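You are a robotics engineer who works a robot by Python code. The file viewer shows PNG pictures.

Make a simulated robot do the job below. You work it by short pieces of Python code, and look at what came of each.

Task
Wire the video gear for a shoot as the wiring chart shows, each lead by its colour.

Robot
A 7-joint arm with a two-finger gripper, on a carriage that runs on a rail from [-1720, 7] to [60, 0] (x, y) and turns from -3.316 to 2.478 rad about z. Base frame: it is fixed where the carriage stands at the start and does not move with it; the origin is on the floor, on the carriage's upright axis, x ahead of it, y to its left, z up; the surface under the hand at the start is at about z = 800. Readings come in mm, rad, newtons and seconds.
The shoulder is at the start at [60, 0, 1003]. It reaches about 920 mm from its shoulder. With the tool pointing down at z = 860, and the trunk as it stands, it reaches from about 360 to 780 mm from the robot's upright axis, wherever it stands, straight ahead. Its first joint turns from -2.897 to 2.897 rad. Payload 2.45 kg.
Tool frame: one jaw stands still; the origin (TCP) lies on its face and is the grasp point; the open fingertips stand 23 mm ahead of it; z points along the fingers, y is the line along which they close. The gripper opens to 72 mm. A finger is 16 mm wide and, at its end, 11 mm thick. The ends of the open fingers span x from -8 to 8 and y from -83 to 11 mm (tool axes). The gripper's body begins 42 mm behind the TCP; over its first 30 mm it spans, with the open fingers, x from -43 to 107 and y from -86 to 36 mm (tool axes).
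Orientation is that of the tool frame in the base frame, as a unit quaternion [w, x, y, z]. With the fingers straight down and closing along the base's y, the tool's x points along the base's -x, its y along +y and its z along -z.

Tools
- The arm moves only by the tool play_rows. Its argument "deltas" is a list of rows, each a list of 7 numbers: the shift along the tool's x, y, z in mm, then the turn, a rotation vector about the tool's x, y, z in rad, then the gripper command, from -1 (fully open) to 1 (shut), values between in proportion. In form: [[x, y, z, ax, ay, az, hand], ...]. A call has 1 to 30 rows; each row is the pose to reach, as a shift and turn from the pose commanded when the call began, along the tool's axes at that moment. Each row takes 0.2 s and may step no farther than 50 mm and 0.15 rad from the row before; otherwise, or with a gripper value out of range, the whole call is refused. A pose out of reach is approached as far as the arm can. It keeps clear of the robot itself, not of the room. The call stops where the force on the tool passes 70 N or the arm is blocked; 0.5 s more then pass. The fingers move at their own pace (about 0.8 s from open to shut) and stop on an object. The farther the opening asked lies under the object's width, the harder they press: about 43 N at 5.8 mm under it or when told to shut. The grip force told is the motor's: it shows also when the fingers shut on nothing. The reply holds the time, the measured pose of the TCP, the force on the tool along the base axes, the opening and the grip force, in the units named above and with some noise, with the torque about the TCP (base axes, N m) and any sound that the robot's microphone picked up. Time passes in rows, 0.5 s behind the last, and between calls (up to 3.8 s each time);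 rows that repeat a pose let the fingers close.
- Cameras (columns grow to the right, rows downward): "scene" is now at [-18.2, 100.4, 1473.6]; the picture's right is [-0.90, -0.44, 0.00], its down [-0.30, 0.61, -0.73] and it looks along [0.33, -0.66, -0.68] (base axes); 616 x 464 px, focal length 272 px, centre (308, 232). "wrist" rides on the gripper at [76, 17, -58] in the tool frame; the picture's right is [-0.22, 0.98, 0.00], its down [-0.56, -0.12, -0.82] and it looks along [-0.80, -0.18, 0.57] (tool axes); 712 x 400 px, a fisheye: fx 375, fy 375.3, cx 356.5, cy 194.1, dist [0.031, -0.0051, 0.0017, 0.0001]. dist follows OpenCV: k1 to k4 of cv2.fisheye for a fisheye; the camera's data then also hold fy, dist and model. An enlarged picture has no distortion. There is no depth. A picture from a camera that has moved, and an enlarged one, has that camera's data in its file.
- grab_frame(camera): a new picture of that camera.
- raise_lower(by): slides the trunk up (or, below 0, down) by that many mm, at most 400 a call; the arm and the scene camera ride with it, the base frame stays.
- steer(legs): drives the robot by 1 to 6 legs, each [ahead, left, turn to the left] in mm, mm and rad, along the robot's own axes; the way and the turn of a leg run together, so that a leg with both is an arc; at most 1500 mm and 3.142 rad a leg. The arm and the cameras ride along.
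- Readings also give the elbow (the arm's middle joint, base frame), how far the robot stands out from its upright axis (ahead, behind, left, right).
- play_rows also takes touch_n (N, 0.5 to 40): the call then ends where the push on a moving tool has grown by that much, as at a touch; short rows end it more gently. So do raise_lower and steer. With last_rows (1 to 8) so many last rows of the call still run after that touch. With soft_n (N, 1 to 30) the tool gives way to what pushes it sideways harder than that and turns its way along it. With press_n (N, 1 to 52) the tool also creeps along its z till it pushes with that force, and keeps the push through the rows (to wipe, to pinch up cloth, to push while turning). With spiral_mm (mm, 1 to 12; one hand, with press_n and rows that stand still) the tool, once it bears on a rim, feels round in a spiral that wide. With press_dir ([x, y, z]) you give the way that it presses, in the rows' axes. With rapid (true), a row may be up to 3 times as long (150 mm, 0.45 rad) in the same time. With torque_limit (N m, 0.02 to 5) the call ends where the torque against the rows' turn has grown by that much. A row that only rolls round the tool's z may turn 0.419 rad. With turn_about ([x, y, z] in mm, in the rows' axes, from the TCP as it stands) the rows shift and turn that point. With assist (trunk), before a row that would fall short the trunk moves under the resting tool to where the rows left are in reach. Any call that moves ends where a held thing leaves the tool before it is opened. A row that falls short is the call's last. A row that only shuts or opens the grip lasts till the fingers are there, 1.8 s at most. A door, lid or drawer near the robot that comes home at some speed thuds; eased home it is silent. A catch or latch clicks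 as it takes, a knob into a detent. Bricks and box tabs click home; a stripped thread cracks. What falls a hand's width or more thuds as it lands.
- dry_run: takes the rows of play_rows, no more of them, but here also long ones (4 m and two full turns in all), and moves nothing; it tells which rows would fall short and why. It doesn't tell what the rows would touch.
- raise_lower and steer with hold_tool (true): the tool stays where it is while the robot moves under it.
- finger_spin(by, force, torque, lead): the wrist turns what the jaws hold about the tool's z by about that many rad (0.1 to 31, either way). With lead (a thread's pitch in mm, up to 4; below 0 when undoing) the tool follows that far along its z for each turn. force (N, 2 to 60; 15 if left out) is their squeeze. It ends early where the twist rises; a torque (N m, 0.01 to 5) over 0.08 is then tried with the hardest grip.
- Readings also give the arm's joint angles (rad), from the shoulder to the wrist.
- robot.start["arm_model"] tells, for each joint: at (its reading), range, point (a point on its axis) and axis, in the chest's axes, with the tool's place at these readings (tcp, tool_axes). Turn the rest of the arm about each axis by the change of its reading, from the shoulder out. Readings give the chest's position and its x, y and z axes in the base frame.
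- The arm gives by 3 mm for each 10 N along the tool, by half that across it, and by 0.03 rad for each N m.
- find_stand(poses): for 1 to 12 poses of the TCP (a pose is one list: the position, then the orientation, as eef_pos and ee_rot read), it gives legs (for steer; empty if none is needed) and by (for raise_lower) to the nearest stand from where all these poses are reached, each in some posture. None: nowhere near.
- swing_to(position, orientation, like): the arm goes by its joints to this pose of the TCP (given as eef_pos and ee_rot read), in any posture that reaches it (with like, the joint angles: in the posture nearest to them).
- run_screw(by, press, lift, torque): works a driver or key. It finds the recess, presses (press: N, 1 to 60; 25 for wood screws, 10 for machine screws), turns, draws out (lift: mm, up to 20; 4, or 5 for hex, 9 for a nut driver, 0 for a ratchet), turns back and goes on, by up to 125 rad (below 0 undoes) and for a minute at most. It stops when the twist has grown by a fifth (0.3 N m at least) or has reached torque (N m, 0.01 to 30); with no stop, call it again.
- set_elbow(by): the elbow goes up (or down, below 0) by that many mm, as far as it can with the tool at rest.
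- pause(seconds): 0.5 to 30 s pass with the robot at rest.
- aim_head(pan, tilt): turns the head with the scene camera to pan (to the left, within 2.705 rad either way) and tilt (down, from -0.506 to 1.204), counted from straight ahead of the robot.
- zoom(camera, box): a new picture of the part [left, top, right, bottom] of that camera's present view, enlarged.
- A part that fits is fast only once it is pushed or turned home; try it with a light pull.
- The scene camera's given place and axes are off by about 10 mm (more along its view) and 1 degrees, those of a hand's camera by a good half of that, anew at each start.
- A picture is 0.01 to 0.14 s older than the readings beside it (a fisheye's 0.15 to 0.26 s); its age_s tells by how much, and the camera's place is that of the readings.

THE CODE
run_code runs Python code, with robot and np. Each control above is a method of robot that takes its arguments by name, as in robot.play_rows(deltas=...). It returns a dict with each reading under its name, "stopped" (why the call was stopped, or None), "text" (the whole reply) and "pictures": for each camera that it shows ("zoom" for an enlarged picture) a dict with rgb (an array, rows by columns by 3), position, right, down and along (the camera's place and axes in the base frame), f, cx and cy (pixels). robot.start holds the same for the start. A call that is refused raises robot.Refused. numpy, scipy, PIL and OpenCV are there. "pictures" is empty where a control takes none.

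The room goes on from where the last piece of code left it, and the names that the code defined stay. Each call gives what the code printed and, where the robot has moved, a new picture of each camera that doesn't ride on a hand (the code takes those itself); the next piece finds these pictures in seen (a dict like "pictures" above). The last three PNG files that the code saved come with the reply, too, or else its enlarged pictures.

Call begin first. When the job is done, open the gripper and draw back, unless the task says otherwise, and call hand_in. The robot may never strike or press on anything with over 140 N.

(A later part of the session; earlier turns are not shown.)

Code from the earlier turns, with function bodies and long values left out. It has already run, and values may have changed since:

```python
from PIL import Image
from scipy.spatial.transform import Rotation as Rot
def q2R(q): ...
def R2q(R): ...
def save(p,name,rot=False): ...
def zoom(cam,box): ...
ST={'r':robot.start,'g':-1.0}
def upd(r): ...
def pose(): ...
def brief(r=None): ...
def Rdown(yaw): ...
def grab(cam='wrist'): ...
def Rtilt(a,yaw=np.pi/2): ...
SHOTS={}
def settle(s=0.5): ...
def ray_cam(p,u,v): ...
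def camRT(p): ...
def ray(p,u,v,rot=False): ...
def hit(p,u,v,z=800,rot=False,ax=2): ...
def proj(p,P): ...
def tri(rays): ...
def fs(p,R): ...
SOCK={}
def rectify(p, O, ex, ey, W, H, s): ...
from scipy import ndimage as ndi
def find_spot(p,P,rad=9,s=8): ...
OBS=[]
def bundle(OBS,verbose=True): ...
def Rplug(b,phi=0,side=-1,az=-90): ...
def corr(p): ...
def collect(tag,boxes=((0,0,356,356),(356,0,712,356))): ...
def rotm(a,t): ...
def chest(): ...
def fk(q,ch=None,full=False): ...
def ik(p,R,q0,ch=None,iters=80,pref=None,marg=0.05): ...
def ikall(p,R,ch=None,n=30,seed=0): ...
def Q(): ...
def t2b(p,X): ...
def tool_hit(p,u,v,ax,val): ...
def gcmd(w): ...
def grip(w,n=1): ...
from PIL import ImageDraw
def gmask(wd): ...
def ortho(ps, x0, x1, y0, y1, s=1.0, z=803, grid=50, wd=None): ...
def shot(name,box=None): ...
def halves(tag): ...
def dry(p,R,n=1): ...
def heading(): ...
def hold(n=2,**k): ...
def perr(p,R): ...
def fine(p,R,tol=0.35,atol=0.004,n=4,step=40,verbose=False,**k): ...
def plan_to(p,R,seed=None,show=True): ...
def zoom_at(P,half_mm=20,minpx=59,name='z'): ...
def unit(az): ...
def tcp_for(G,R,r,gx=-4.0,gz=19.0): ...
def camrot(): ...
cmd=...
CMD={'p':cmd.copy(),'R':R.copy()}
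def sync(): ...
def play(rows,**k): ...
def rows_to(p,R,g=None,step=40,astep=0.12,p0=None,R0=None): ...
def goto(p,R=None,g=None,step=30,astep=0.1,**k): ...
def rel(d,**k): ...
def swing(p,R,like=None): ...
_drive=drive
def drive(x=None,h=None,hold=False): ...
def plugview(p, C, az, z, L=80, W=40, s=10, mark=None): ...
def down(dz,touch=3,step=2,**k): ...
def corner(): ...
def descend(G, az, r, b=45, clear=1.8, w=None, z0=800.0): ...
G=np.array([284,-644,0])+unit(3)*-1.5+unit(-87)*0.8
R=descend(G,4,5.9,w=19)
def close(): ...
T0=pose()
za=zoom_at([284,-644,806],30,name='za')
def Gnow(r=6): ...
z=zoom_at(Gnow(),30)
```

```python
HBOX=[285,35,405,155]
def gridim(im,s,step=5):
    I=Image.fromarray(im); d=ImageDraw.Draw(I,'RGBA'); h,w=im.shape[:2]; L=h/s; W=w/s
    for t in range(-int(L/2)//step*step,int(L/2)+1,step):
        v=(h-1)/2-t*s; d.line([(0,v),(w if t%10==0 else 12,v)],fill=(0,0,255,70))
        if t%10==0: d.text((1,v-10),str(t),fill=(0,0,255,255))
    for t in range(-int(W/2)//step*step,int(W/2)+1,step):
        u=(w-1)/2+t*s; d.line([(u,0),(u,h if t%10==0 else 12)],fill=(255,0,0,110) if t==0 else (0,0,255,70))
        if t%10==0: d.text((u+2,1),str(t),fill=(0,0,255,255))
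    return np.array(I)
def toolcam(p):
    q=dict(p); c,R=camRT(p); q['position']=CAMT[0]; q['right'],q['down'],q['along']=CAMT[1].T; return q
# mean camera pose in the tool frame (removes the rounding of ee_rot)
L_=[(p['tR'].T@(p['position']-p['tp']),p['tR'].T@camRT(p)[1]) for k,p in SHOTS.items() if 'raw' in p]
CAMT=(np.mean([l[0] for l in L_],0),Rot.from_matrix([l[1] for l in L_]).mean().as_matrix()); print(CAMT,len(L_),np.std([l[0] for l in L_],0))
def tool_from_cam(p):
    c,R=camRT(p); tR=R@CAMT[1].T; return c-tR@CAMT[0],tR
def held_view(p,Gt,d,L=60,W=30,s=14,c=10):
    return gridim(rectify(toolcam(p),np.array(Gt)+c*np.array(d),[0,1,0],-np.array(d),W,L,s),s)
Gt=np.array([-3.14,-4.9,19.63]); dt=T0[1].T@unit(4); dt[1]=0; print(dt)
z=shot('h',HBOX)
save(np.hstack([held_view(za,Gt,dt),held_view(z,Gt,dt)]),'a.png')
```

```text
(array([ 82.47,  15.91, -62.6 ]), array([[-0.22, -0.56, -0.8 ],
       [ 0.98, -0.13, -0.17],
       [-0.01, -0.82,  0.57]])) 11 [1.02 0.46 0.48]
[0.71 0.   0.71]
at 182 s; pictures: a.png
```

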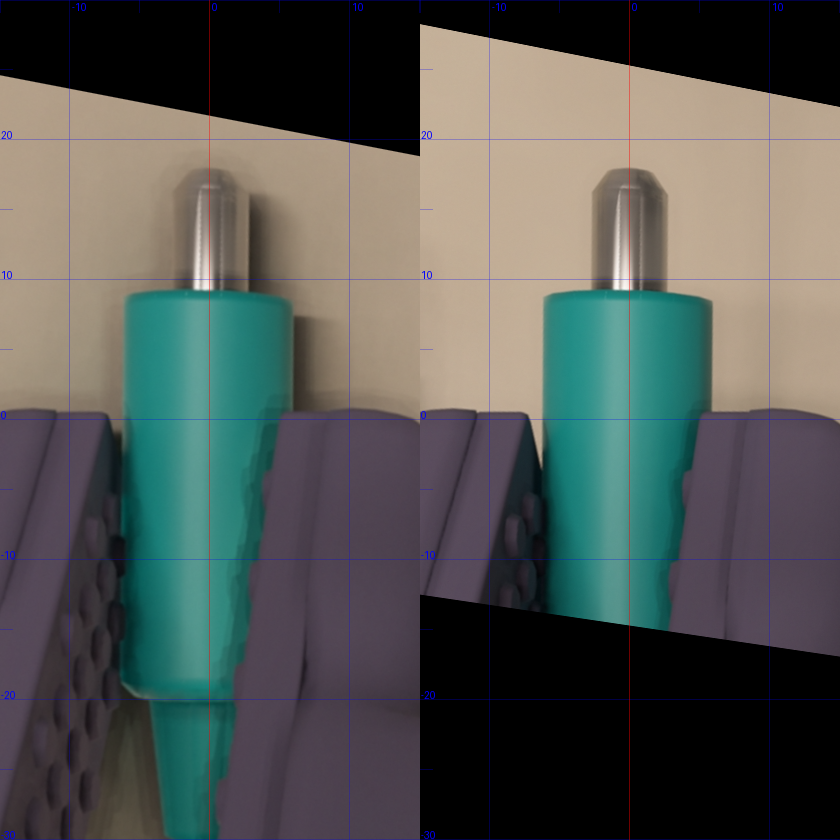

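```python
for k,p in SHOTS.items():
    c,R_=p.get('raw',camRT(p)); print(k,p['tR'].T@(c-p['tp']),'raw' in p)
```

```text
s1 [ 75.37  16.59 -58.56] False
s1z [ 75.37  16.59 -58.56] False
s2 [ 73.77  16.55 -58.84] False
s2z [ 73.77  16.55 -58.84] False
c0 [ 74.44  15.9  -58.41] False
c0z [ 74.44  15.9  -58.41] False
c00 [ 74.44  15.9  -58.41] False
c0356 [ 74.44  15.9  -58.41] False
k0_0 [ 74.22  15.42 -57.61] False
k0_356 [ 74.22  15.42 -57.61] False
k1_0 [ 75.79  16.67 -58.77] False
k1_356 [ 75.79  16.67 -58.77] False
k2_0 [ 76.52  16.02 -58.85] False
k2_356 [ 76.52  16.02 -58.85] False
k3_0 [ 74.48  15.74 -58.48] False
k3_356 [ 74.48  15.74 -58.48] False
k4_0 [ 74.04  16.56 -57.44] False
k4_356 [ 74.04  16.56 -57.44] False
k5_0 [ 76.04  16.04 -58.66] False
k5_356 [ 76.04  16.04 -58.66] False
k6_0 [ 74.16  17.29 -56.62] False
k6_356 [ 74.16  17.29 -56.62] False
k7_0 [ 75.03  17.22 -56.72] False
k7_356 [ 75.03  17.22 -56.72] False
m0_0 [ 75.5   15.85 -58.44] False
m0_356 [ 75.5   15.85 -58.44] False
m1_0 [ 74.82  18.75 -58.  ] False
m1_356 [ 74.82  18.75 -58.  ] False
m2_0 [ 76.16  16.5  -57.03] False
m2_356 [ 76.16  16.5  -57.03] False
m3_0 [ 75.66  16.4  -59.58] False
m3_356 [ 75.66  16.4  -59.58] False
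m4_0 [ 75.85  16.65 -59.14] False
m4_356 [ 75.85  16.65 -59.14] False
m5_0 [ 73.3   15.41 -56.83] False
m5_356 [ 73.3   15.41 -56.83] False
m6_0 [ 75.26  15.74 -57.11] False
m6_356 [ 75.26  15.74 -57.11] False
m7_0 [ 73.83  16.52 -57.73] False
m7_356 [ 73.83  16.52 -57.73] False
t0 [ 77.81  17.45 -57.28] True
t0a [ 77.81  17.45 -57.28] True
t0b [ 77.81  17.45 -57.28] True
t0c [ 77.81  17.45 -57.28] True
f72 [ 75.96  17.08 -56.8 ] True
f40 [ 75.96  17.08 -56.8 ] True
f12 [ 75.96  17.08 -56.8 ] True
mL [ 76.58  16.93 -58.02] True
mR [ 76.58  16.93 -58.02] True
z [ 75.23  16.9  -57.65] True
za [ 75.05  18.62 -58.19] True
h [ 75.23  16.9  -57.65] True
at 182 s; pictures: none, as the robot has not moved
```

```python
Ls=[(p['tR'].T@(p.get('raw',camRT(p))[0]-p['tp']),p['tR'].T@p.get('raw',camRT(p))[1]) for k,p in SHOTS.items()]
c_n=np.mean([l[0] for l in Ls],0); R_n=Rot.from_matrix([l[1] for l in Ls]).mean().as_matrix(); print(c_n)
print(np.std([Rot.from_matrix(R_n.T@l[1]).as_rotvec()*1000 for l in Ls],0))
O2=[];O3=[];O4=[]
for tag,n,c,R_,d in OBS:
    p=SHOTS[tag+'0']; O2.append((tag,n,p['tp']+p['tR']@c_n,p['tR']@R_n,d)); O3.append((tag,n,p['tp']+R_@R_n.T@c_n,R_,d)); O4.append((tag,n,c,p['tR']@R_n,d))
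print('cam pose'); _=bundle(OBS,False)
print('eef pose'); _=bundle(O2,False)
print('eef pos, cam rot'); _=bundle(O3,False)
print('cam pos, eef rot'); _=bundle(O4,False)
```

```text
[ 75.29  16.59 -57.91]
[1.36 1.06 1.33]
cam pose
cam [-2.65  1.14 -7.43 -4.26  6.02  2.87] sd [0.48 0.67 0.32 1.65 1.37 0.56] rms mrad 2.237583520381399
eef pose
cam [-1.86 -1.39 -8.54 -6.01  0.9   3.73] sd [0.48 0.68 0.26 1.7  1.38 0.65] rms mrad 2.3411806243442856
eef pos, cam rot
cam [-1.58 -0.82 -8.15 -6.1   1.58  3.78] sd [0.49 0.68 0.27 1.72 1.45 0.62] rms mrad 2.386903637515443
cam pos, eef rot
cam [-2.82  0.83 -7.97 -2.99  5.32  3.  ] sd [0.52 0.62 0.29 1.51 1.47 0.58] rms mrad 2.2361897865903946
at 182 s; pictures: none, as the robot has not moved
```

```python
for wgt in (0.3,0.5,0.7):
    O5=[]
    for (tag,n,c,R_,d),o2 in zip(OBS,O2):
        O5.append((tag,n,c*(1-wgt)+o2[2]*wgt,R_@Rot.from_rotvec(wgt*Rot.from_matrix(R_.T@o2[3]).as_rotvec()).as_matrix(),d))
    print(wgt); C5,S5=bundle(O5,wgt==0.5)
```

```text
0.3
cam [-2.49  0.53 -7.87 -4.63  4.83  3.19] sd [0.38 0.5  0.24 1.27 1.08 0.47] rms mrad 1.8857046678713745
0.5
cam [-2.35  0.06 -8.13 -4.94  3.89  3.35] sd [0.36 0.46 0.22 1.2  1.03 0.46] rms mrad 1.8444208715087436
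mix_out [ 651.51 -716.47  895.11] [0.48 0.73 0.47] 7
mix_host [ 710.89 -716.27  840.5 ] [0.64 0.92 0.66] 7
mix_guest [ 651.37 -716.31  840.35] [0.44 0.76 0.58] 7
guest [ 571.82 -716.63  840.19] [0.41 0.64 0.48] 9
cam_mic [ 494.89 -716.41  840.32] [0.34 0.53 0.44] 11
cam_pow [ 447.   -716.37  840.35] [0.33 0.63 0.49] 9
cam_vid [ 399.08 -716.35  840.33] [0.3  0.62 0.48] 8
hub1 [ 327.16 -716.33  895.24] [0.28 0.54 0.38] 8
hub4 [ 267.14 -716.03  895.23] [0.27 0.58 0.35] 11
hub2 [ 327.13 -716.21  840.34] [0.3  0.66 0.51] 8
hub3 [ 267.03 -716.52  839.86] [0.28 0.52 0.4 ] 13
rec_pow [ 188.93 -716.04  894.85] [0.34 0.58 0.33] 9
rec_scr [ 125.08 -716.02  894.6 ] [0.38 0.65 0.42] 7
rec_cam [ 189.06 -716.17  839.75] [0.35 0.55 0.41] 10
rec_data [ 125.   -715.95  839.38] [0.43 0.74 0.55] 6
mon_pow [ -42.94 -715.15  840.14] [1.21 1.1  0.69] 6
mon_vid [-114.27 -715.61  839.56] [0.84 0.97 0.72] 4
host [ 789.64 -715.82  841.03] [1.24 1.39 0.92] 5
mix_pow [ 710.87 -716.32  895.24] [0.6  0.91 0.51] 6
drive [  41.57 -715.66  839.91] [0.55 0.9  0.67] 4
c0 [0.26 1.95 0.11] [0.5  0.78 0.26]
k0_ [0.02 0.32 0.03] [0.33 0.49 0.2 ]
k1_ [-1.43 -1.07  0.74] [0.26 0.39 0.25]
k2_ [1.72 0.29 0.77] [0.4  0.7  0.82]
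k3_ [-0.33  3.28  0.06] [0.27 0.9  0.45]
k4_ [0.06 0.75 0.13] [0.23 0.58 0.13]
k5_ [-0.56 -1.51 -0.36] [0.34 0.73 0.4 ]
k6_ [ 1.36  0.27 -0.53] [0.31 0.23 0.14]
k7_ [ 0.01 -0.86 -0.36] [0.49 0.46 0.34]
m0_ [ 0.01  0.39 -0.3 ] [0.58 0.57 0.27]
m1_ [-0.64 -1.3  -0.44] [0.27 0.2  0.36]
m2_ [ 0.67 -0.05  0.08] [0.36 0.37 0.21]
m3_ [-0.29 -0.15 -0.06] [0.29 0.13 0.1 ]
m4_ [-0.62 -0.27  0.55] [0.53 0.61 0.43]
m5_ [ 1.09 -1.18 -0.29] [0.51 0.4  0.27]
m6_ [-1.68 -0.37  1.15] [0.59 0.46 0.7 ]
m7_ [ 0.9   0.9  -0.57] [0.39 0.49 0.36]
0.7
cam [-2.15 -0.54 -8.31 -5.41  2.75  3.49] sd [0.38 0.5  0.22 1.29 1.09 0.49] rms mrad 1.9529948711946827
at 182 s; pictures: none, as the robot has not moved
```

```python
O5=[(tag,n,(c+o2[2])/2,R_@Rot.from_rotvec(0.5*Rot.from_matrix(R_.T@o2[3]).as_rotvec()).as_matrix(),d) for (tag,n,c,R_,d),o2 in zip(OBS,O2)]
C5,S5=bundle(O5,False)
CAMT=(c_n+R_n@C5[:3],R_n@Rot.from_rotvec(C5[3:]*1e-3).as_matrix()); print(CAMT)
for n in S5: SOCK[n]=np.array([S5[n][0],-716.2,840.1 if S5[n][2]<870 else 895.0])
def fixcam(p):
    p=dict(p); c,R_=camRT(p); p['raw']=(c,R_); tp,tR=pose()
    c2=tp+tR@c_n; R2=tR@R_n
    if np.linalg.norm(c2-c)>5: print('stale pose?',c2-c); c2,R2=c,R_
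    ca=(c+c2)/2; Ra=R_@Rot.from_rotvec(0.5*Rot.from_matrix(R_.T@R2).as_rotvec()).as_matrix()
    tR=Ra@R_n.T; tp=ca-tR@c_n
    p['tp'],p['tR']=tp,tR; p['position']=tp+tR@CAMT[0]; p['right'],p['down'],p['along']=(tR@CAMT[1]).T; p['w']=ST['r']['gripper_width']
    return p
def shot(name,box=None):
    r=robot.grab_frame(camera='wrist') if box is None else robot.zoom(camera='wrist',box=[int(b) for b in box])
    p=fixcam(r['pictures']['wrist' if box is None else 'zoom']); SHOTS[name]=p
    return p
def zoom_at(P,half_mm=20,minpx=59,name='z'):
    base=toolcam(SHOTS['t0']); tp,tR=pose(); Pl=tR.T@(np.array(P,float)-tp)
    uv=proj(base,Pl)[0]; dist=np.linalg.norm(Pl-base['position']); h=min(200,max(minpx,half_mm*375/dist))
    box=[uv[0]-h,uv[1]-h,uv[0]+h,uv[1]+h]
    dx=max(0,-box[0])-max(0,box[2]-712); dy=max(0,-box[1])-max(0,box[3]-400)
    box=[int(round(b)) for b in [box[0]+dx,box[1]+dy,box[2]+dx,box[3]+dy]]
    return shot(name,[max(0,box[0]),max(0,box[1]),min(712,box[2]),min(400,box[3])])
HELD=dict(G=Gt.copy(),d=dt/np.linalg.norm(dt),tip=27.9,front=18.6)
r=goto([250,-620,900]); brief()
P=[130,-610,930]; R=Rplug(45,0,-1,-60)
q=plan_to(P,R); print(dry(P,R,8))
```

```text
cam [-2.35  0.06 -8.13 -4.94  3.89  3.35] sd [0.36 0.46 0.22 1.2  1.03 0.46] rms mrad 1.8444208715087436
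(array([ 82.26,  15.75, -62.63]), array([[-0.22, -0.56, -0.8 ],
       [ 0.98, -0.13, -0.18],
       [-0.  , -0.82,  0.57]]))
t 183.0 pos [251.3, -619.8, 900.6] q [-0.013, 0.924, 0.031, 0.382] F [-0.1, -0.8, 0.7] M [0.01, 0.0, 0.01] w 9.8 42.9 stop None
q0 [ 1.08  1.   -0.04  1.19 -1.81 -1.19 -1.6 ] q [ 1.03  0.68 -0.16  1.83 -0.99 -0.34 -2.12] 0.0 0.0
    [ 252.45 -620.24  902.19] [ 0.71  0.05 -0.71] [0.7  0.05 0.71]
    [ 253.05 -627.14  916.19] [ 0.75 -0.09 -0.66] [ 0.65 -0.05  0.75]
    [ 244.12 -633.83  927.05] [ 0.75 -0.23 -0.62] [ 0.6  -0.15  0.78]
    [ 226.   -637.87  933.95] [ 0.7  -0.37 -0.61] [ 0.55 -0.26  0.79]
    [ 199.7  -636.75  936.55] [ 0.61 -0.49 -0.62] [ 0.5  -0.38  0.78]
    [ 166.94 -628.09  935.02] [ 0.49 -0.57 -0.66] [ 0.43 -0.49  0.75]
    [ 130. -610.  930.] [ 0.35 -0.61 -0.71] [ 0.35 -0.61  0.71]
every row is in reach
at 183 s; pictures: scene
```

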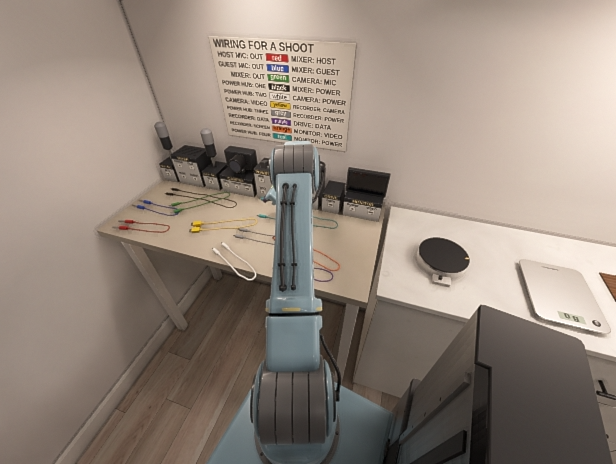

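```python
P=[240,-590,930]; R=Rplug(45)
q=plan_to(P,R,[0.9,0.8,0,1.6,-1.7,0.4,-1.4])
r=swing(P,R,q); brief(); print(Q())
save(grab(),'a.png')
drive(x=-410); brief()
save(grab(),'b.png')
```

```text
q0 [ 1.08  1.   -0.04  1.19 -1.81 -1.19 -1.6 ] q [ 0.83  0.75  0.03  1.67 -1.63  0.5  -1.34] 0.01 0.0
    [ 252.45 -620.24  902.19] [ 0.71  0.05 -0.71] [0.7  0.05 0.71]
    [ 276.8  -631.37  909.46] [ 0.71 -0.14 -0.69] [ 0.68 -0.15  0.72]
    [ 289.33 -638.44  915.29] [ 0.65 -0.32 -0.69] [ 0.6  -0.33  0.72]
    [ 290.57 -639.36  919.55] [ 0.54 -0.48 -0.69] [ 0.48 -0.49  0.72]
    [ 281.64 -632.34  922.7 ] [ 0.39 -0.6  -0.7 ] [ 0.34 -0.61  0.71]
    [ 264.13 -616.11  925.74] [ 0.21 -0.68 -0.71] [ 0.17 -0.69  0.71]
    [ 239.99 -589.99  930.  ] [-0.   -0.71 -0.71] [-0.   -0.71  0.71]
Traceback (most recent call last):
  File "code39", line 4, in <module>
    r=swing(P,R,q); brief(); print(Q())
  File "code31", line 34, in swing
    r=upd(robot.swing_to(position=[float(x) for x in p],orientation=R2q(R),**k))
          ~~~~~~~~~~~~~~^^^^^^^^^^^^^^^^^^^^^^^^^^^^^^^^^^^^^^^^^^^^^^^^^^^^^^^
Refused: it found no way there; nothing moved
at 183 s; pictures: scene
```

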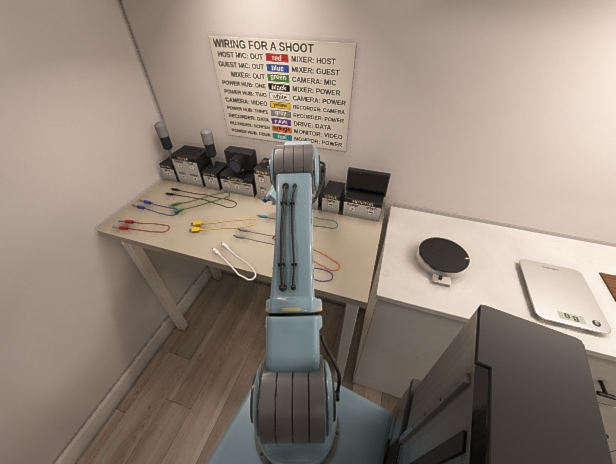

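```python
r=goto([230,-560,950]); 
P=[240,-560,950]; R=Rplug(45)
q=plan_to(P,R,[0.9,0.8,0,1.6,-1.7,0.4,-1.4])
try:
    r=swing(P,R,q); brief(); print(Q())
except robot.Refused as e: print(e)
save(shot('w'),'a.png')
```

```text
q0 [ 1.08  0.79 -0.05  1.49 -1.79 -1.14 -1.71] q [ 0.8   0.67  0.04  1.76 -1.64  0.52 -1.32] 0.0 0.0
    [ 229.55 -560.6   950.36] [ 0.71  0.05 -0.71] [0.71 0.05 0.71]
    [ 253.51 -575.15  949.15] [ 0.69 -0.14 -0.71] [ 0.7  -0.15  0.7 ]
    [ 267.42 -585.79  948.13] [ 0.62 -0.31 -0.72] [ 0.63 -0.34  0.7 ]
    [ 271.83 -590.82  947.3 ] [ 0.51 -0.46 -0.72] [ 0.52 -0.5   0.69]
    [ 267.75 -588.84  946.95] [ 0.37 -0.58 -0.72] [ 0.36 -0.63  0.69]
    [ 256.58 -578.78  947.61] [ 0.19 -0.67 -0.72] [ 0.18 -0.7   0.69]
    [ 240. -560.  950.] [ 0.   -0.71 -0.71] [-0.   -0.71  0.71]
t 187.6 pos [241.1, -560.4, 949.2] q [-0.273, -0.652, 0.654, -0.27] F [-0.6, -0.8, -0.3] M [-0.01, 0.08, 0.03] w 9.8 43.0 stop None
[ 0.78  0.67  0.01  1.75 -1.61  0.52 -1.32]
at 188 s; pictures: scene, a.png
```

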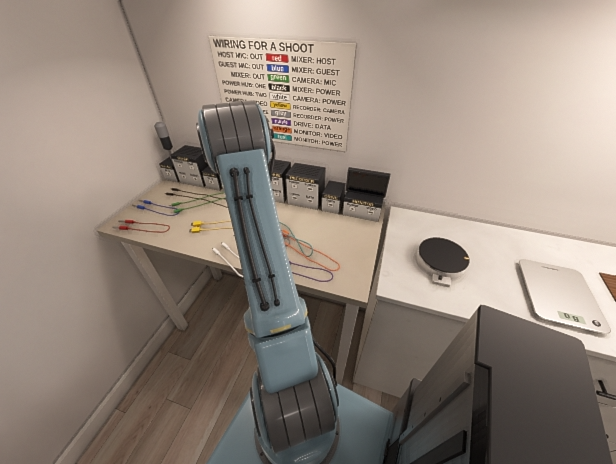

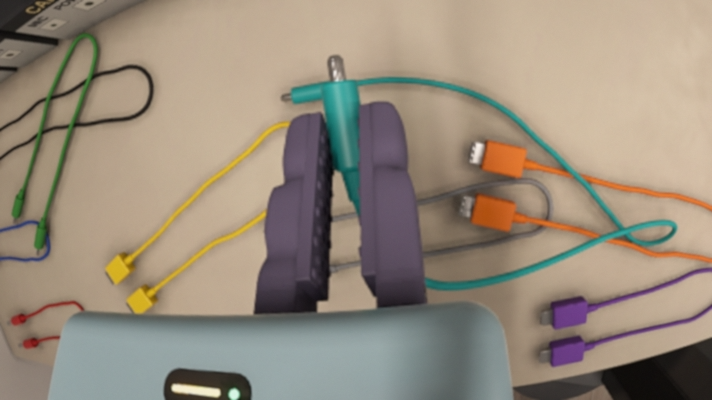

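```python
r=goto([240,-610,940])
drive(x=-410); brief()
save(shot('w'),'a.png')
z=zoom('scene',[150,160,400,330]); save(z,'b.png')
```

```text
carriage [-405.1    2.  1003. ] -0.1596742795480062
t 191.2 pos [-37.5, -608.5, 939.1] q [-0.273, -0.653, 0.653, -0.27] F [-1.0, 0.2, -0.1] M [-0.02, -0.03, 0.02] w 9.8 42.9 stop None
at 191 s; pictures: scene, a.png, b.png
```

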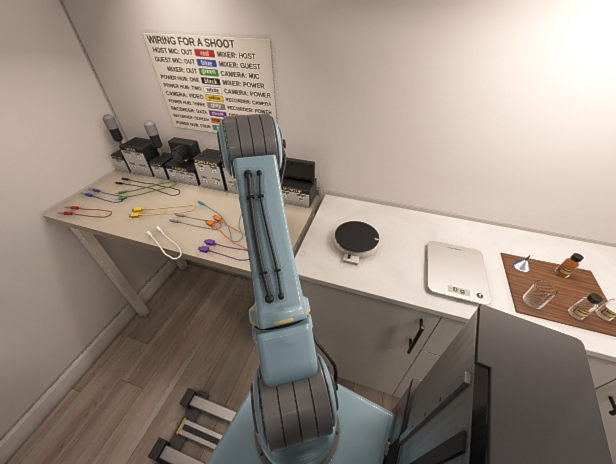

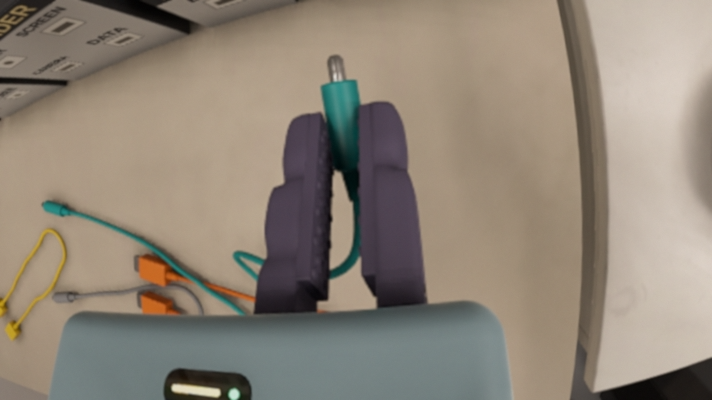

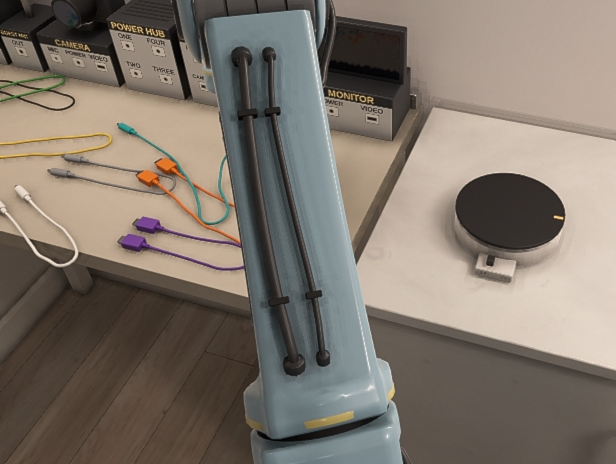

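```python
def aimR(phi=0):
    d=HELD['d']; R=Rplug(np.degrees(np.arctan2(d[0],d[2])),phi)
    a=R@d; fix=np.cross(a,[0,-1,0]); return Rot.from_rotvec(fix).as_matrix()@R
def tip_t(): return HELD['G']+HELD['tip']*HELD['d']
def aim(S,gap,phi=0):
    R=aimR(phi); return np.array(S)+np.array([0,gap,0])-R@tip_t(),R
def look(S,name='a.png',show=True):
    settle(); tp,tR=pose(); tip=tp+tR@tip_t()
    z=zoom_at((tip+S)/2+np.array([0,6,0]),26,name='lk')
    tip=z['tp']+z['tR']@tip_t(); print('tip-socket by pose',tip-S,'axis',z['tR']@HELD['d'],'F',ST['r']['ft_force'])
    f=find_spot(z,S,rad=7)
    if f is not None:
        c=z['position']; d=f[0]-c; 
        up=z['tR']@np.cross(HELD['d'],[0,1,0]); Ps=c+d*((S-c)@up)/(d@up)
        print('socket seen: on face',f[0]-S,' at its height',Ps-S,' tip-seen',tip-Ps)
    if show:
        hv=held_view(z,HELD['G'],HELD['d'],L=50,W=36,s=14,c=HELD['tip'])
        I=Image.fromarray(z['rgb']); d=ImageDraw.Draw(I)
        for P_,col in ((S,(255,0,0)),(tip,(0,255,0))):
            u,v=proj(z,P_)[0]; d.line([(u-8,v),(u+8,v)],fill=col); d.line([(u,v-8),(u,v+8)],fill=col)
        save(np.hstack([np.array(I)[:700],hv]),name)
    return z
S=SOCK['mon_pow']; P,R=aim(S,30); print(dry(P,R,3))
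goto(P+[0,0,20],R); P,R=aim(S,12); goto(P,R,step=8); print(Q())
z=look(S); save(shot('w'),'b.png')
```

```text
every row is in reach
[ 0.89  0.99  0.    1.4  -1.58  0.42 -1.4 ]
tip-socket by pose [ 1.98 11.13 -1.26] axis [-0. -1.  0.] F [-0.6, 0.0, -0.3]
at 194 s; pictures: scene, a.png, b.png
```

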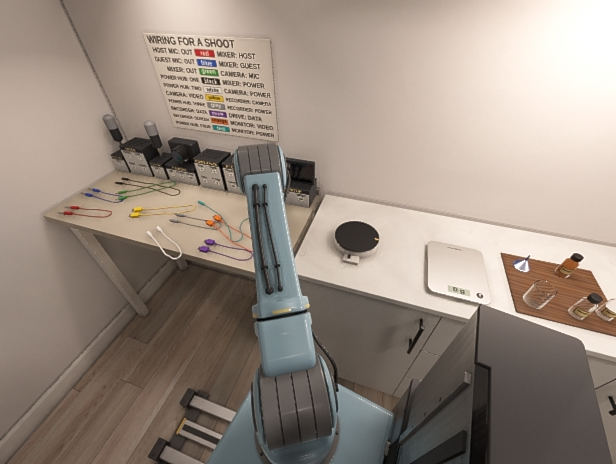

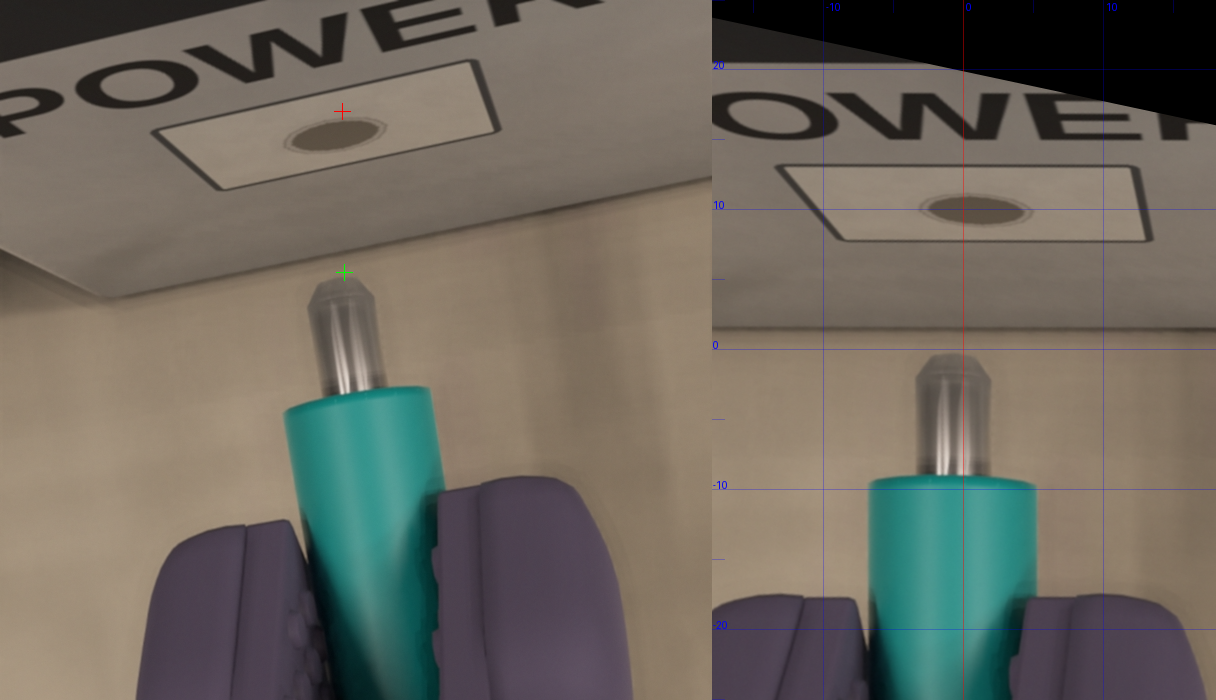

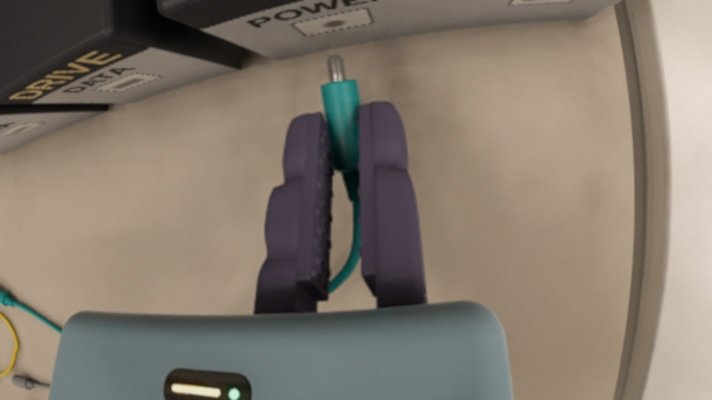

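```python
def plate(p,S,s=12,hw=12,hh=9,tol=2.5,ret=False):
    im=rectify(p,np.array(S,float),[-1,0,0],[0,0,-1],40,36,s); g=im.astype(float).mean(2); h,w=g.shape; cy,cx=(h-1)/2,(w-1)/2
    def line(prof,c,t):
        pr=ndi.gaussian_filter1d(prof,s*0.18); bg=ndi.median_filter(pr,int(3*s)|1); d=np.maximum(bg-pr,0)/np.maximum(bg,1)
        i0,i1=int(c-t*s),int(c+t*s); i0=max(i0,0); i=i0+np.argmax(d[i0:i1]); j=np.arange(max(i-int(.7*s),0),min(i+int(.7*s)+1,len(d))); ww=np.maximum(d[j]-d[i]*0.4,0)
        return (j*ww).sum()/max(ww.sum(),1e-9),d[i]
    v0,v1=int(cy-4*s),int(cy+4*s); u0,u1=int(cx-7*s),int(cx+7*s)
    l,a=line(g[v0:v1].mean(0),cx-hw*s,tol); r_,b=line(g[v0:v1].mean(0),cx+hw*s,tol)
    t,c=line(g[:,u0:u1].mean(1),cy-hh*s,tol); bo,d=line(g[:,u0:u1].mean(1),cy+hh*s,tol)
    C=np.array(S)+np.array([-((l+r_)/2-cx)/s,0,-((t+bo)/2-cy)/s])
    out=(C,(r_-l)/s,(bo-t)/s,min(a,b,c,d))
    return out+(im,) if ret else out
res={}
for (tag,n,c,R_,d) in O5:
    for k in ('0','356'):
        p=dict(SHOTS[tag+k]); p['position']=c+R_@C5[:3]; p['right'],p['down'],p['along']=(R_@Rot.from_rotvec(C5[3:]*1e-3).as_matrix()).T
        if find_spot(p,SOCK[n]) is None or np.linalg.norm(p['position']-SOCK[n])>300: continue
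        C,W_,H_,qq=plate(p,SOCK[n])
        if qq>0.1: res.setdefault(n,[]).append([W_,H_])
for n in res: print(n,np.median(res[n],0),np.std(res[n],0),len(res[n]))
z=SHOTS['lk']
for dy in (0,1,1.5,2):
    o=plate(z,S+[0,dy,0],ret=True,tol=4); print(dy,o[0]-S,o[1:4])
save(o[4],'a.png')
```

```text
hub4 [23.79 17.87] [0.04 0.05] 6
cam_vid [23.8  17.96] [0.11 0.11] 3
hub1 [23.74 17.86] [0.1  0.07] 4
cam_pow [23.73 17.86] [0.18 0.15] 2
hub2 [23.73 17.91] [0. 0.] 1
hub3 [23.79 17.95] [0.01 0.05] 3
rec_scr [23.76 17.87] [0.07 0.06] 3
rec_cam [23.86 17.94] [0.1  0.06] 4
rec_pow [23.91 17.85] [0.07 0.06] 3
cam_mic [23.5  17.69] [0. 0.] 1
mix_guest [23.72 17.9 ] [0.04 0.03] 2
guest [23.79 17.9 ] [0. 0.] 1
mix_pow [23.69 17.8 ] [0. 0.] 1
rec_data [23.83 17.98] [0.03 0.01] 2
drive [23.97 18.05] [0.06 0.01] 2
0 [ 1.47  0.   -4.12] (np.float64(24.239717760610148), np.float64(18.103770785071415), np.float64(0.19514892545270213))
1 [ 0.94  1.   -0.85] (np.float64(23.5855255832913), np.float64(17.614727176094803), np.float64(0.29770180027488297))
1.5 [0.67 1.5  0.79] (np.float64(23.262662702516806), np.float64(17.37359100575318), np.float64(0.2964284702173186))
2 [0.41 2.   2.42] (np.float64(22.93609329311693), np.float64(17.129229082563043), np.float64(0.29535890622122324))
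at 194 s; pictures: a.png
```

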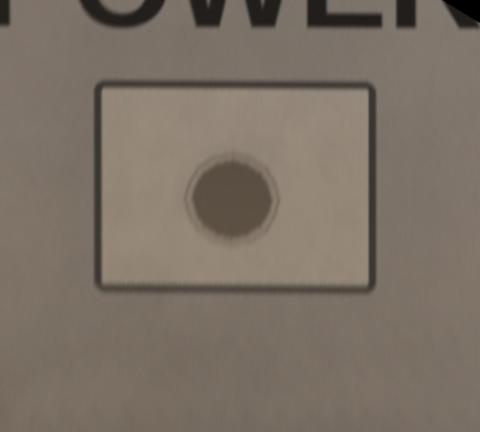

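```python
def sock3d(z,S):
    S=np.array(S,float); c=z['position']; C=S.copy()
    best=None
    for dy in (-2,-1,0,1,2,3):
        o=plate(z,S+[0,dy,0],tol=3.5)
        sc=o[3]-0.1*abs(o[1]/o[2]-1.333)*10-0.02*abs(o[1]-23.8)
        if best is None or sc>best[0]: best=(sc,o)
    o=best[1]
    for i in range(2):
        C=c+(o[0]-c)*23.79/o[1]; o=plate(z,C,tol=1.5)
    C=c+(o[0]-c)*23.79/o[1]
    return C,o[1:]
def plug_edges(z,show=False):
    s=14; G,d,r=HELD['G'],HELD['d'],HELD['r']; f=HELD['front']
    im=rectify(toolcam(z),G+f*d,[0,1,0],-d,2*r+10,24,s).astype(float); h,w=im.shape[:2]; cy,cx=(h-1)/2,(w-1)/2
    def edge(prof,c,t):
        g=np.linalg.norm(ndi.gaussian_filter1d(prof,1.2,axis=0,order=1),axis=1); i0=int(c-t*s); i=i0+np.argmax(g[i0:int(c+t*s)])
        j=np.arange(i-3,i+4); ww=np.maximum(g[j]-0.5*g[i],0); return (j*ww).sum()/ww.sum()
    k=HELD.get('rows',(1.8,4.5))
    prof=im[int(cy+k[0]*s):int(cy+k[1]*s)].mean(0)
    l=edge(prof,cx-r*s,1.8); rr=edge(prof,cx+r*s,1.8); m=(l+rr)/2
    prof=np.concatenate([im[:,int(m-(r-1.2)*s):int(m-(r-2.2)*s)],im[:,int(m+(r-2.2)*s):int(m+(r-1.2)*s)]],1).mean(1)
    e=edge(prof,cy,3.5)
    return (m-cx)/s,(rr-l)/s,(cy-e)/s
HELD['r']=5.95
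def look(S,name='a.png',show=True,upd_=True):
    settle(); tp,tR=pose(); tip=tp+tR@tip_t()
    z=zoom_at((tip+S)/2+np.array([0,5,0]),26,name='lk')
    lat,wd,fr=plug_edges(z)
    if upd_ and abs(wd-2*HELD['r'])<0.6:
        HELD['G']=HELD['G']+np.array([0,lat,0])+(fr-HELD.get('foff',0.4))*HELD['d']
    tip=z['tp']+z['tR']@tip_t()
    C,o=sock3d(z,S)
    print('plug lat %.2f width %.2f front %.2f'%(lat,wd,fr),'| socket-S',C-S,np.array(o),'| tip-socket',tip-C,'axis',z['tR']@HELD['d']*100,'F',ST['r']['ft_force'])
    if show:
        hv=held_view(z,HELD['G'],HELD['d'],L=50,W=36,s=14,c=HELD['tip']-4)
        I=Image.fromarray(z['rgb']); d=ImageDraw.Draw(I)
        for P_,col in ((C,(255,0,0)),(tip,(0,255,0))):
            u,v=proj(z,P_)[0]; d.line([(u-8,v),(u+8,v)],fill=col); d.line([(u,v-8),(u,v+8)],fill=col)
        save(np.hstack([np.array(I)[:700],hv]),name)
    return tip-C,C
e,C=look(S,show=False)
rel([-e[0],4-e[1],-e[2]],step=2)
e,C=look(S)
```

```text
plug lat -0.78 width 12.00 front 0.11 | socket-S [ 1.08  0.73 -1.79] [23.79 17.77  0.3 ] | tip-socket [ 1.69 10.68  0.57] axis [  -0.08 -100.      0.35] F [-0.7, -0.6, -0.2]
plug lat 0.01 width 12.00 front 0.40 | socket-S [ 0.85  0.86 -1.45] [23.79 17.84  0.24] | tip-socket [-1.52  3.83  0.85] axis [ -0.19 -99.99   0.31] F [-1.6, -0.5, 0.4]
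at 196 s; pictures: scene, a.png
```

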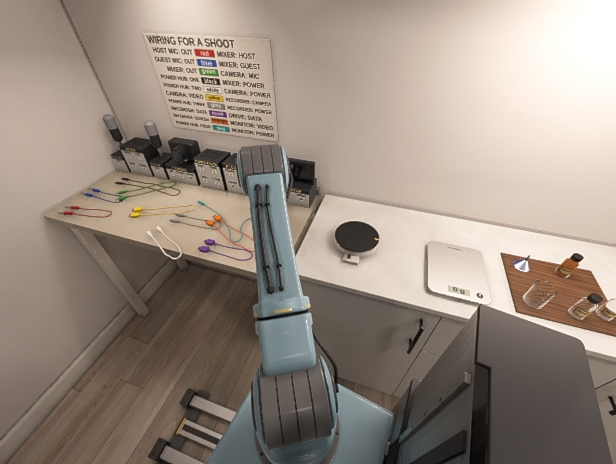

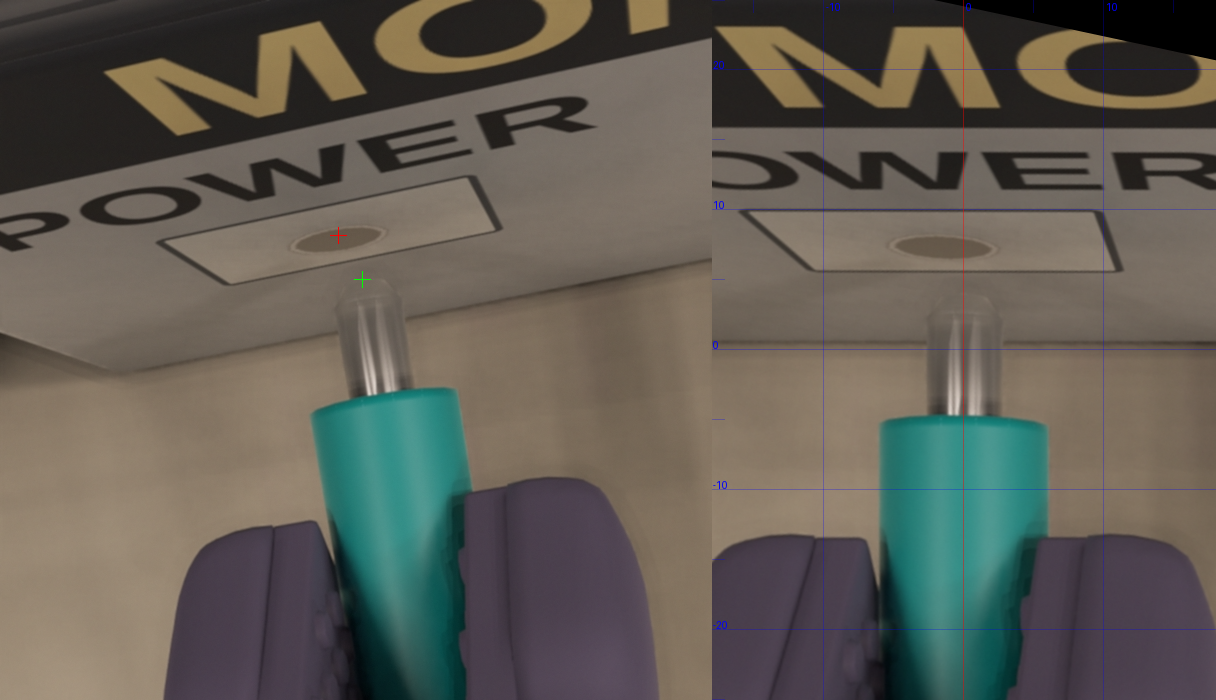

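```python
def align(S,gap=2.0,tol=0.5,n=6,gain=0.6):
    for i in range(n):
        e,C=look(S,show=False)
        if abs(e[0])<tol and abs(e[2])<tol and e[1]<gap+2: break
        if i==n-1: break
        rel([-gain*e[0],min(0.5,0.8*(gap-e[1])),-gain*e[2]],step=1.5)
    return e,C
e,C=align(S)
def push(dist,touch=6,step=0.5,**k):
    rows=rows_to(CMD['p']+np.array([0,-dist,0]),CMD['R'],step=step)[:30]
    return play(rows,touch_n=touch,**k)
def depth(C):
    tp,tR=pose(); return tp+tR@tip_t()-C
print('before',depth(C))
r=push(e[1]+6,5); print(r['text']); print(depth(C))
settle(); z=zoom_at(C+[0,12,0],26); save(z,'a.png'); brief()
```

```text
plug lat -0.00 width 12.00 front 0.40 | socket-S [ 0.81  0.81 -1.53] [23.79 17.86  0.23] | tip-socket [-1.43  3.88  0.98] axis [  -0.19 -100.      0.31] F [-1.0, -0.1, 0.1]
plug lat 0.02 width 12.01 front 0.38 | socket-S [ 0.69  0.41 -1.02] [23.79 17.94  0.23] | tip-socket [ 0.02  2.26 -0.24] axis [  -0.18 -100.      0.2 ] F [0.0, 0.3, 0.4]
before [ 0.58  3.39 -0.88]
time_s: 201.2
eef_pos: [-46.6, -677.7, 855.2]
ee_rot: [-0.273, -0.653, 0.653, -0.27]
ft_force: [-0.4, 1.1, -0.6]
moment: [0.0, -0.01, -0.02]
gripper_width: 10.4
gripper_force: 42.7
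joint angles: [0.918, 1.009, 0.024, 1.351, -1.531, 0.433, -1.484]
elbow: [-174.2, -328.4, 1185.0]
joints allow a turn about the tool's z of: [6.283, -1.396]
trunk travel left (down, up): [-485.0, 105.0]
robot x, y, heading: [-406.7, -0.1, -0.159]
stands out: [688.0, 1523.0, 225.0, 643.0]
chest position: [-407.4, 1.8, 1002.8]
chest axes: [[0.9873, -0.159, 0.0], [0.159, 0.9873, 0.0], [0.0, 0.0, 1.0]]
head pan, tilt: [-1.1, 0.752]
stopped in row 15: the force on the tool changed by as much as was asked; the commanded pose now lies on the row's line, as far along as the tool got
[ 1.18 -1.21  0.12]
t 201.8 pos [-46.6, -677.7, 855.2] q [-0.273, -0.653, 0.653, -0.27] F [0.8, 0.3, 0.7] M [-0.01, 0.01, -0.03] w 10.4 43.0 stop None
at 202 s; pictures: scene, a.png
```

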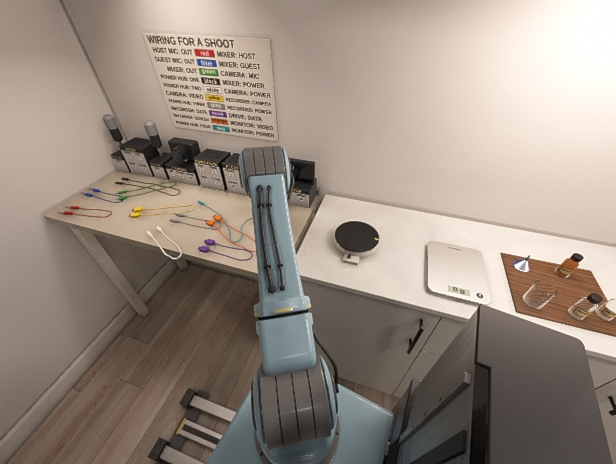

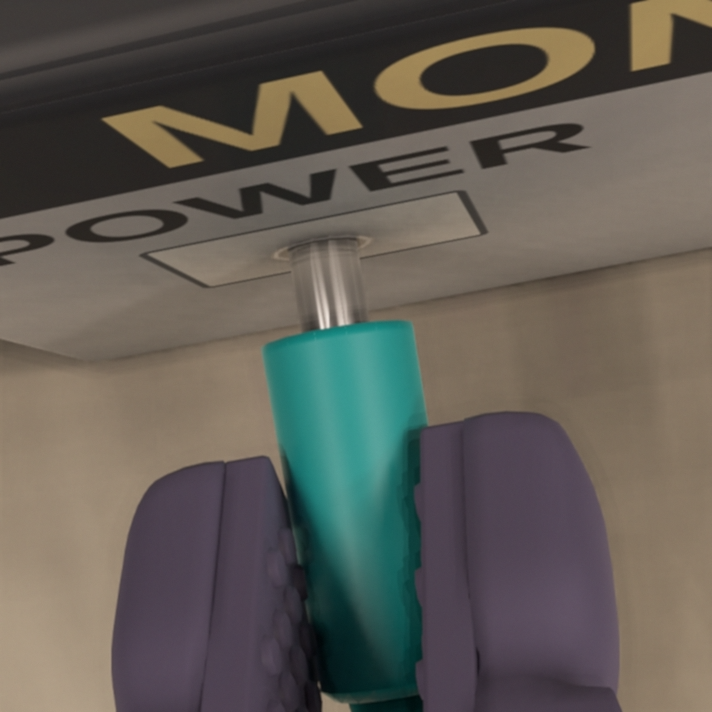

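```python
def press(n=15,sp=2,rows=10):
    d=CMD['R'].T@np.array([0,-1,0.]); k=dict(spiral_mm=sp) if sp else {}
    return play([[0,0,0,0,0,0,ST['g']]]*rows,press_n=n,press_dir=[float(x) for x in d],**k)
def tail(r):
    return [l for l in r['text'].split('\n') if not l.startswith(('time_s','eef_pos','ee_rot','joint','elbow','trunk','robot x','stands','chest','head pan'))]
r=press(15,2); print(tail(r)); print(depth(C)); brief()
z=zoom_at(C+[0,12,0],26); save(z,'a.png')
```

```text
['ft_force: [0.0, 4.9, 1.5]', 'mean force: [-0.32, 7.57, 1.33]', 'moment: [-0.01, 0.0, -0.01]', 'gripper_width: 10.4', 'gripper_force: 42.8', 'the tool went since the first touch: [-0.5, -6.3, 0.7]', 'heard: snap', 'stopped in row 10: it sank and bears again, or is held from two sides; the commanded pose is now the measured one']
[ 1.06 -9.07  0.41]
t 213.4 pos [-47.1, -686.0, 856.4] q [0.265, 0.66, -0.652, 0.263] F [0.0, 4.9, 1.5] M [-0.01, 0.0, -0.01] w 10.4 42.8 stop stopped in row 10: it sank and bears again, or is held from two sides; the commanded pose is now the measured one
at 213 s; pictures: scene, a.png
```

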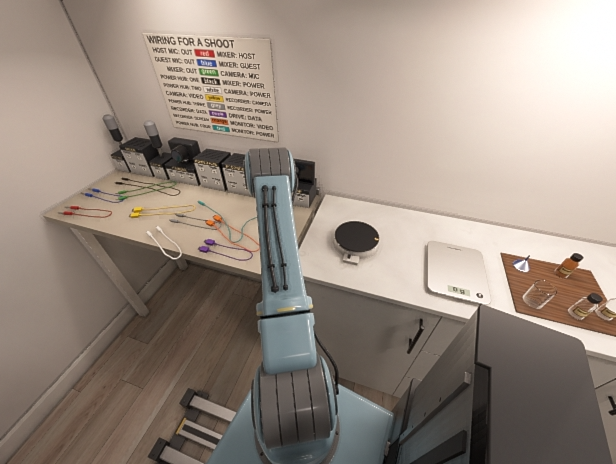

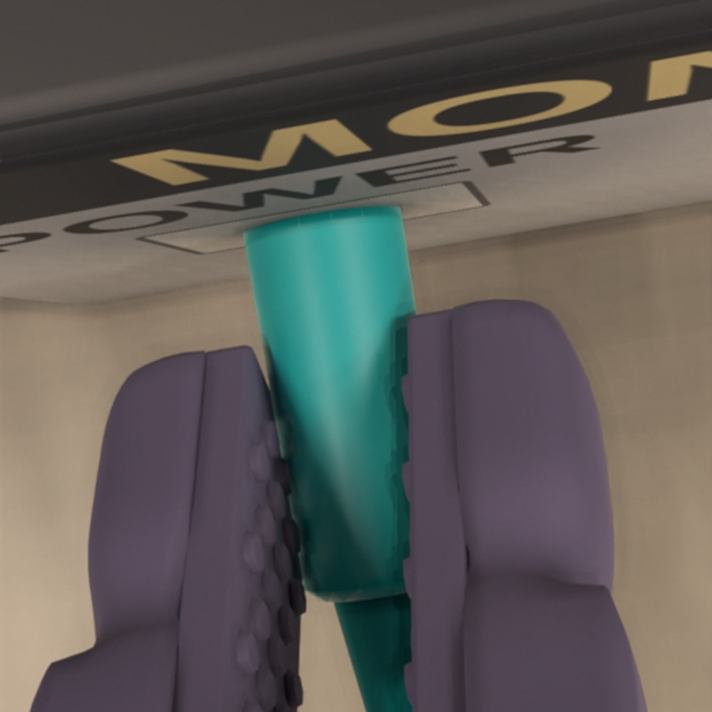

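```python
for i in range(4):
    r=rel([0,0.7,0]); r=hold(3); print(tail(r),depth(C))
    if r['ft_force'][1]<-2.5: break
z=zoom_at(C+[0,12,0],26); save(z,'a.png')
```

```text
['ft_force: [-1.1, 1.0, 2.2]', 'mean force: [-0.34, 0.38, 2.03]', 'moment: [-0.03, 0.02, 0.0]', 'gripper_width: 10.4', 'gripper_force: 43.0'] [ 1.14 -8.99  0.38]
['ft_force: [1.2, -3.1, 1.8]', 'mean force: [0.79, -2.62, 2.25]', 'moment: [-0.1, -0.01, -0.03]', 'gripper_width: 10.4', 'gripper_force: 42.9'] [ 1.14 -9.04  0.39]
at 216 s; pictures: scene, a.png
```

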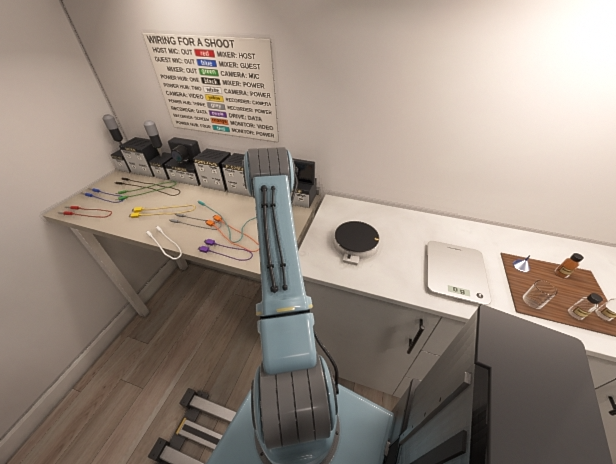

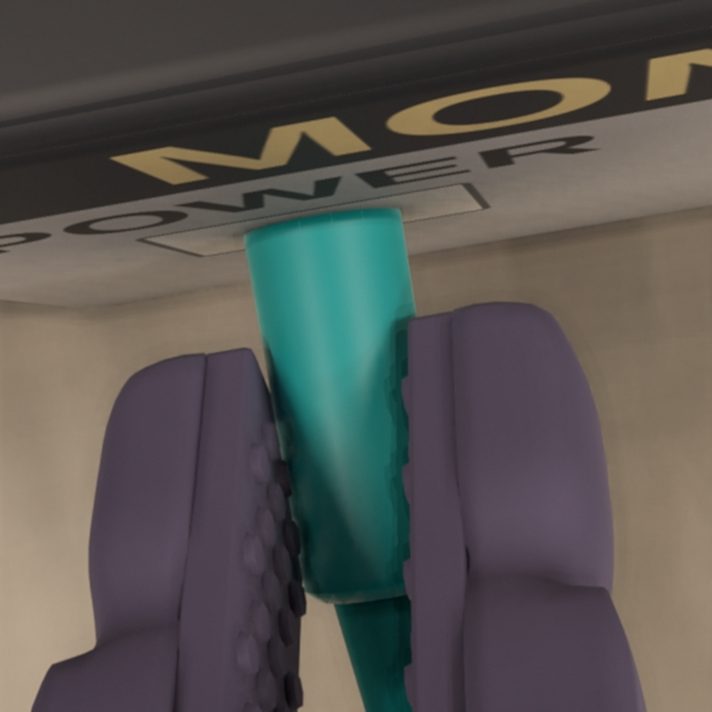

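```python
def release(w=None,back=35,up=60,side=3):
    w=w or 2*HELD['r']+9
    R=CMD['R']; g=gcmd(w)
    s_=[0,0.8,0,0,0,0,g]
    r=play([[0,0,0,0,0,0,g]]); r=play([[0,side/2,0,0,0,0,g],[0,side,0,0,0,0,g]])
    dirn=-R[:,2]*0.7+np.array([0,0,0.5]); dirn/=np.linalg.norm(dirn)
    r=goto(CMD['p']+dirn*back,step=4,touch_n=6)
    if up and not r['stopped']: r=rel([0,0,up],step=15)
    brief(r); return r
rel([0,-0.6,0]); release()
settle(); z=zoom_at(C+[0,15,0],30); save(z,'a.png')
def survey(P,R=None,tag='m'):
    goto(P,Rplug(38) if R is None else R,g=-1); settle(); return halves(tag)
M=survey([-20,-560,1040])
drive(x=-200); M+=survey([170,-540,1040]); M+=survey([120,-460,1040])
save(ortho(M,-200,450,-760,-320,1.8),'b.png')
```

```text
t 220.8 pos [-51.1, -671.1, 948.0] q [0.266, 0.66, -0.651, 0.264] F [0.0, -0.4, -0.2] M [-0.03, 0.0, 0.0] w 21.6 0.0 stop None
carriage [-202.8    1.7 1002.1] -0.15806277733447097
at 229 s; pictures: scene, a.png, b.png
```

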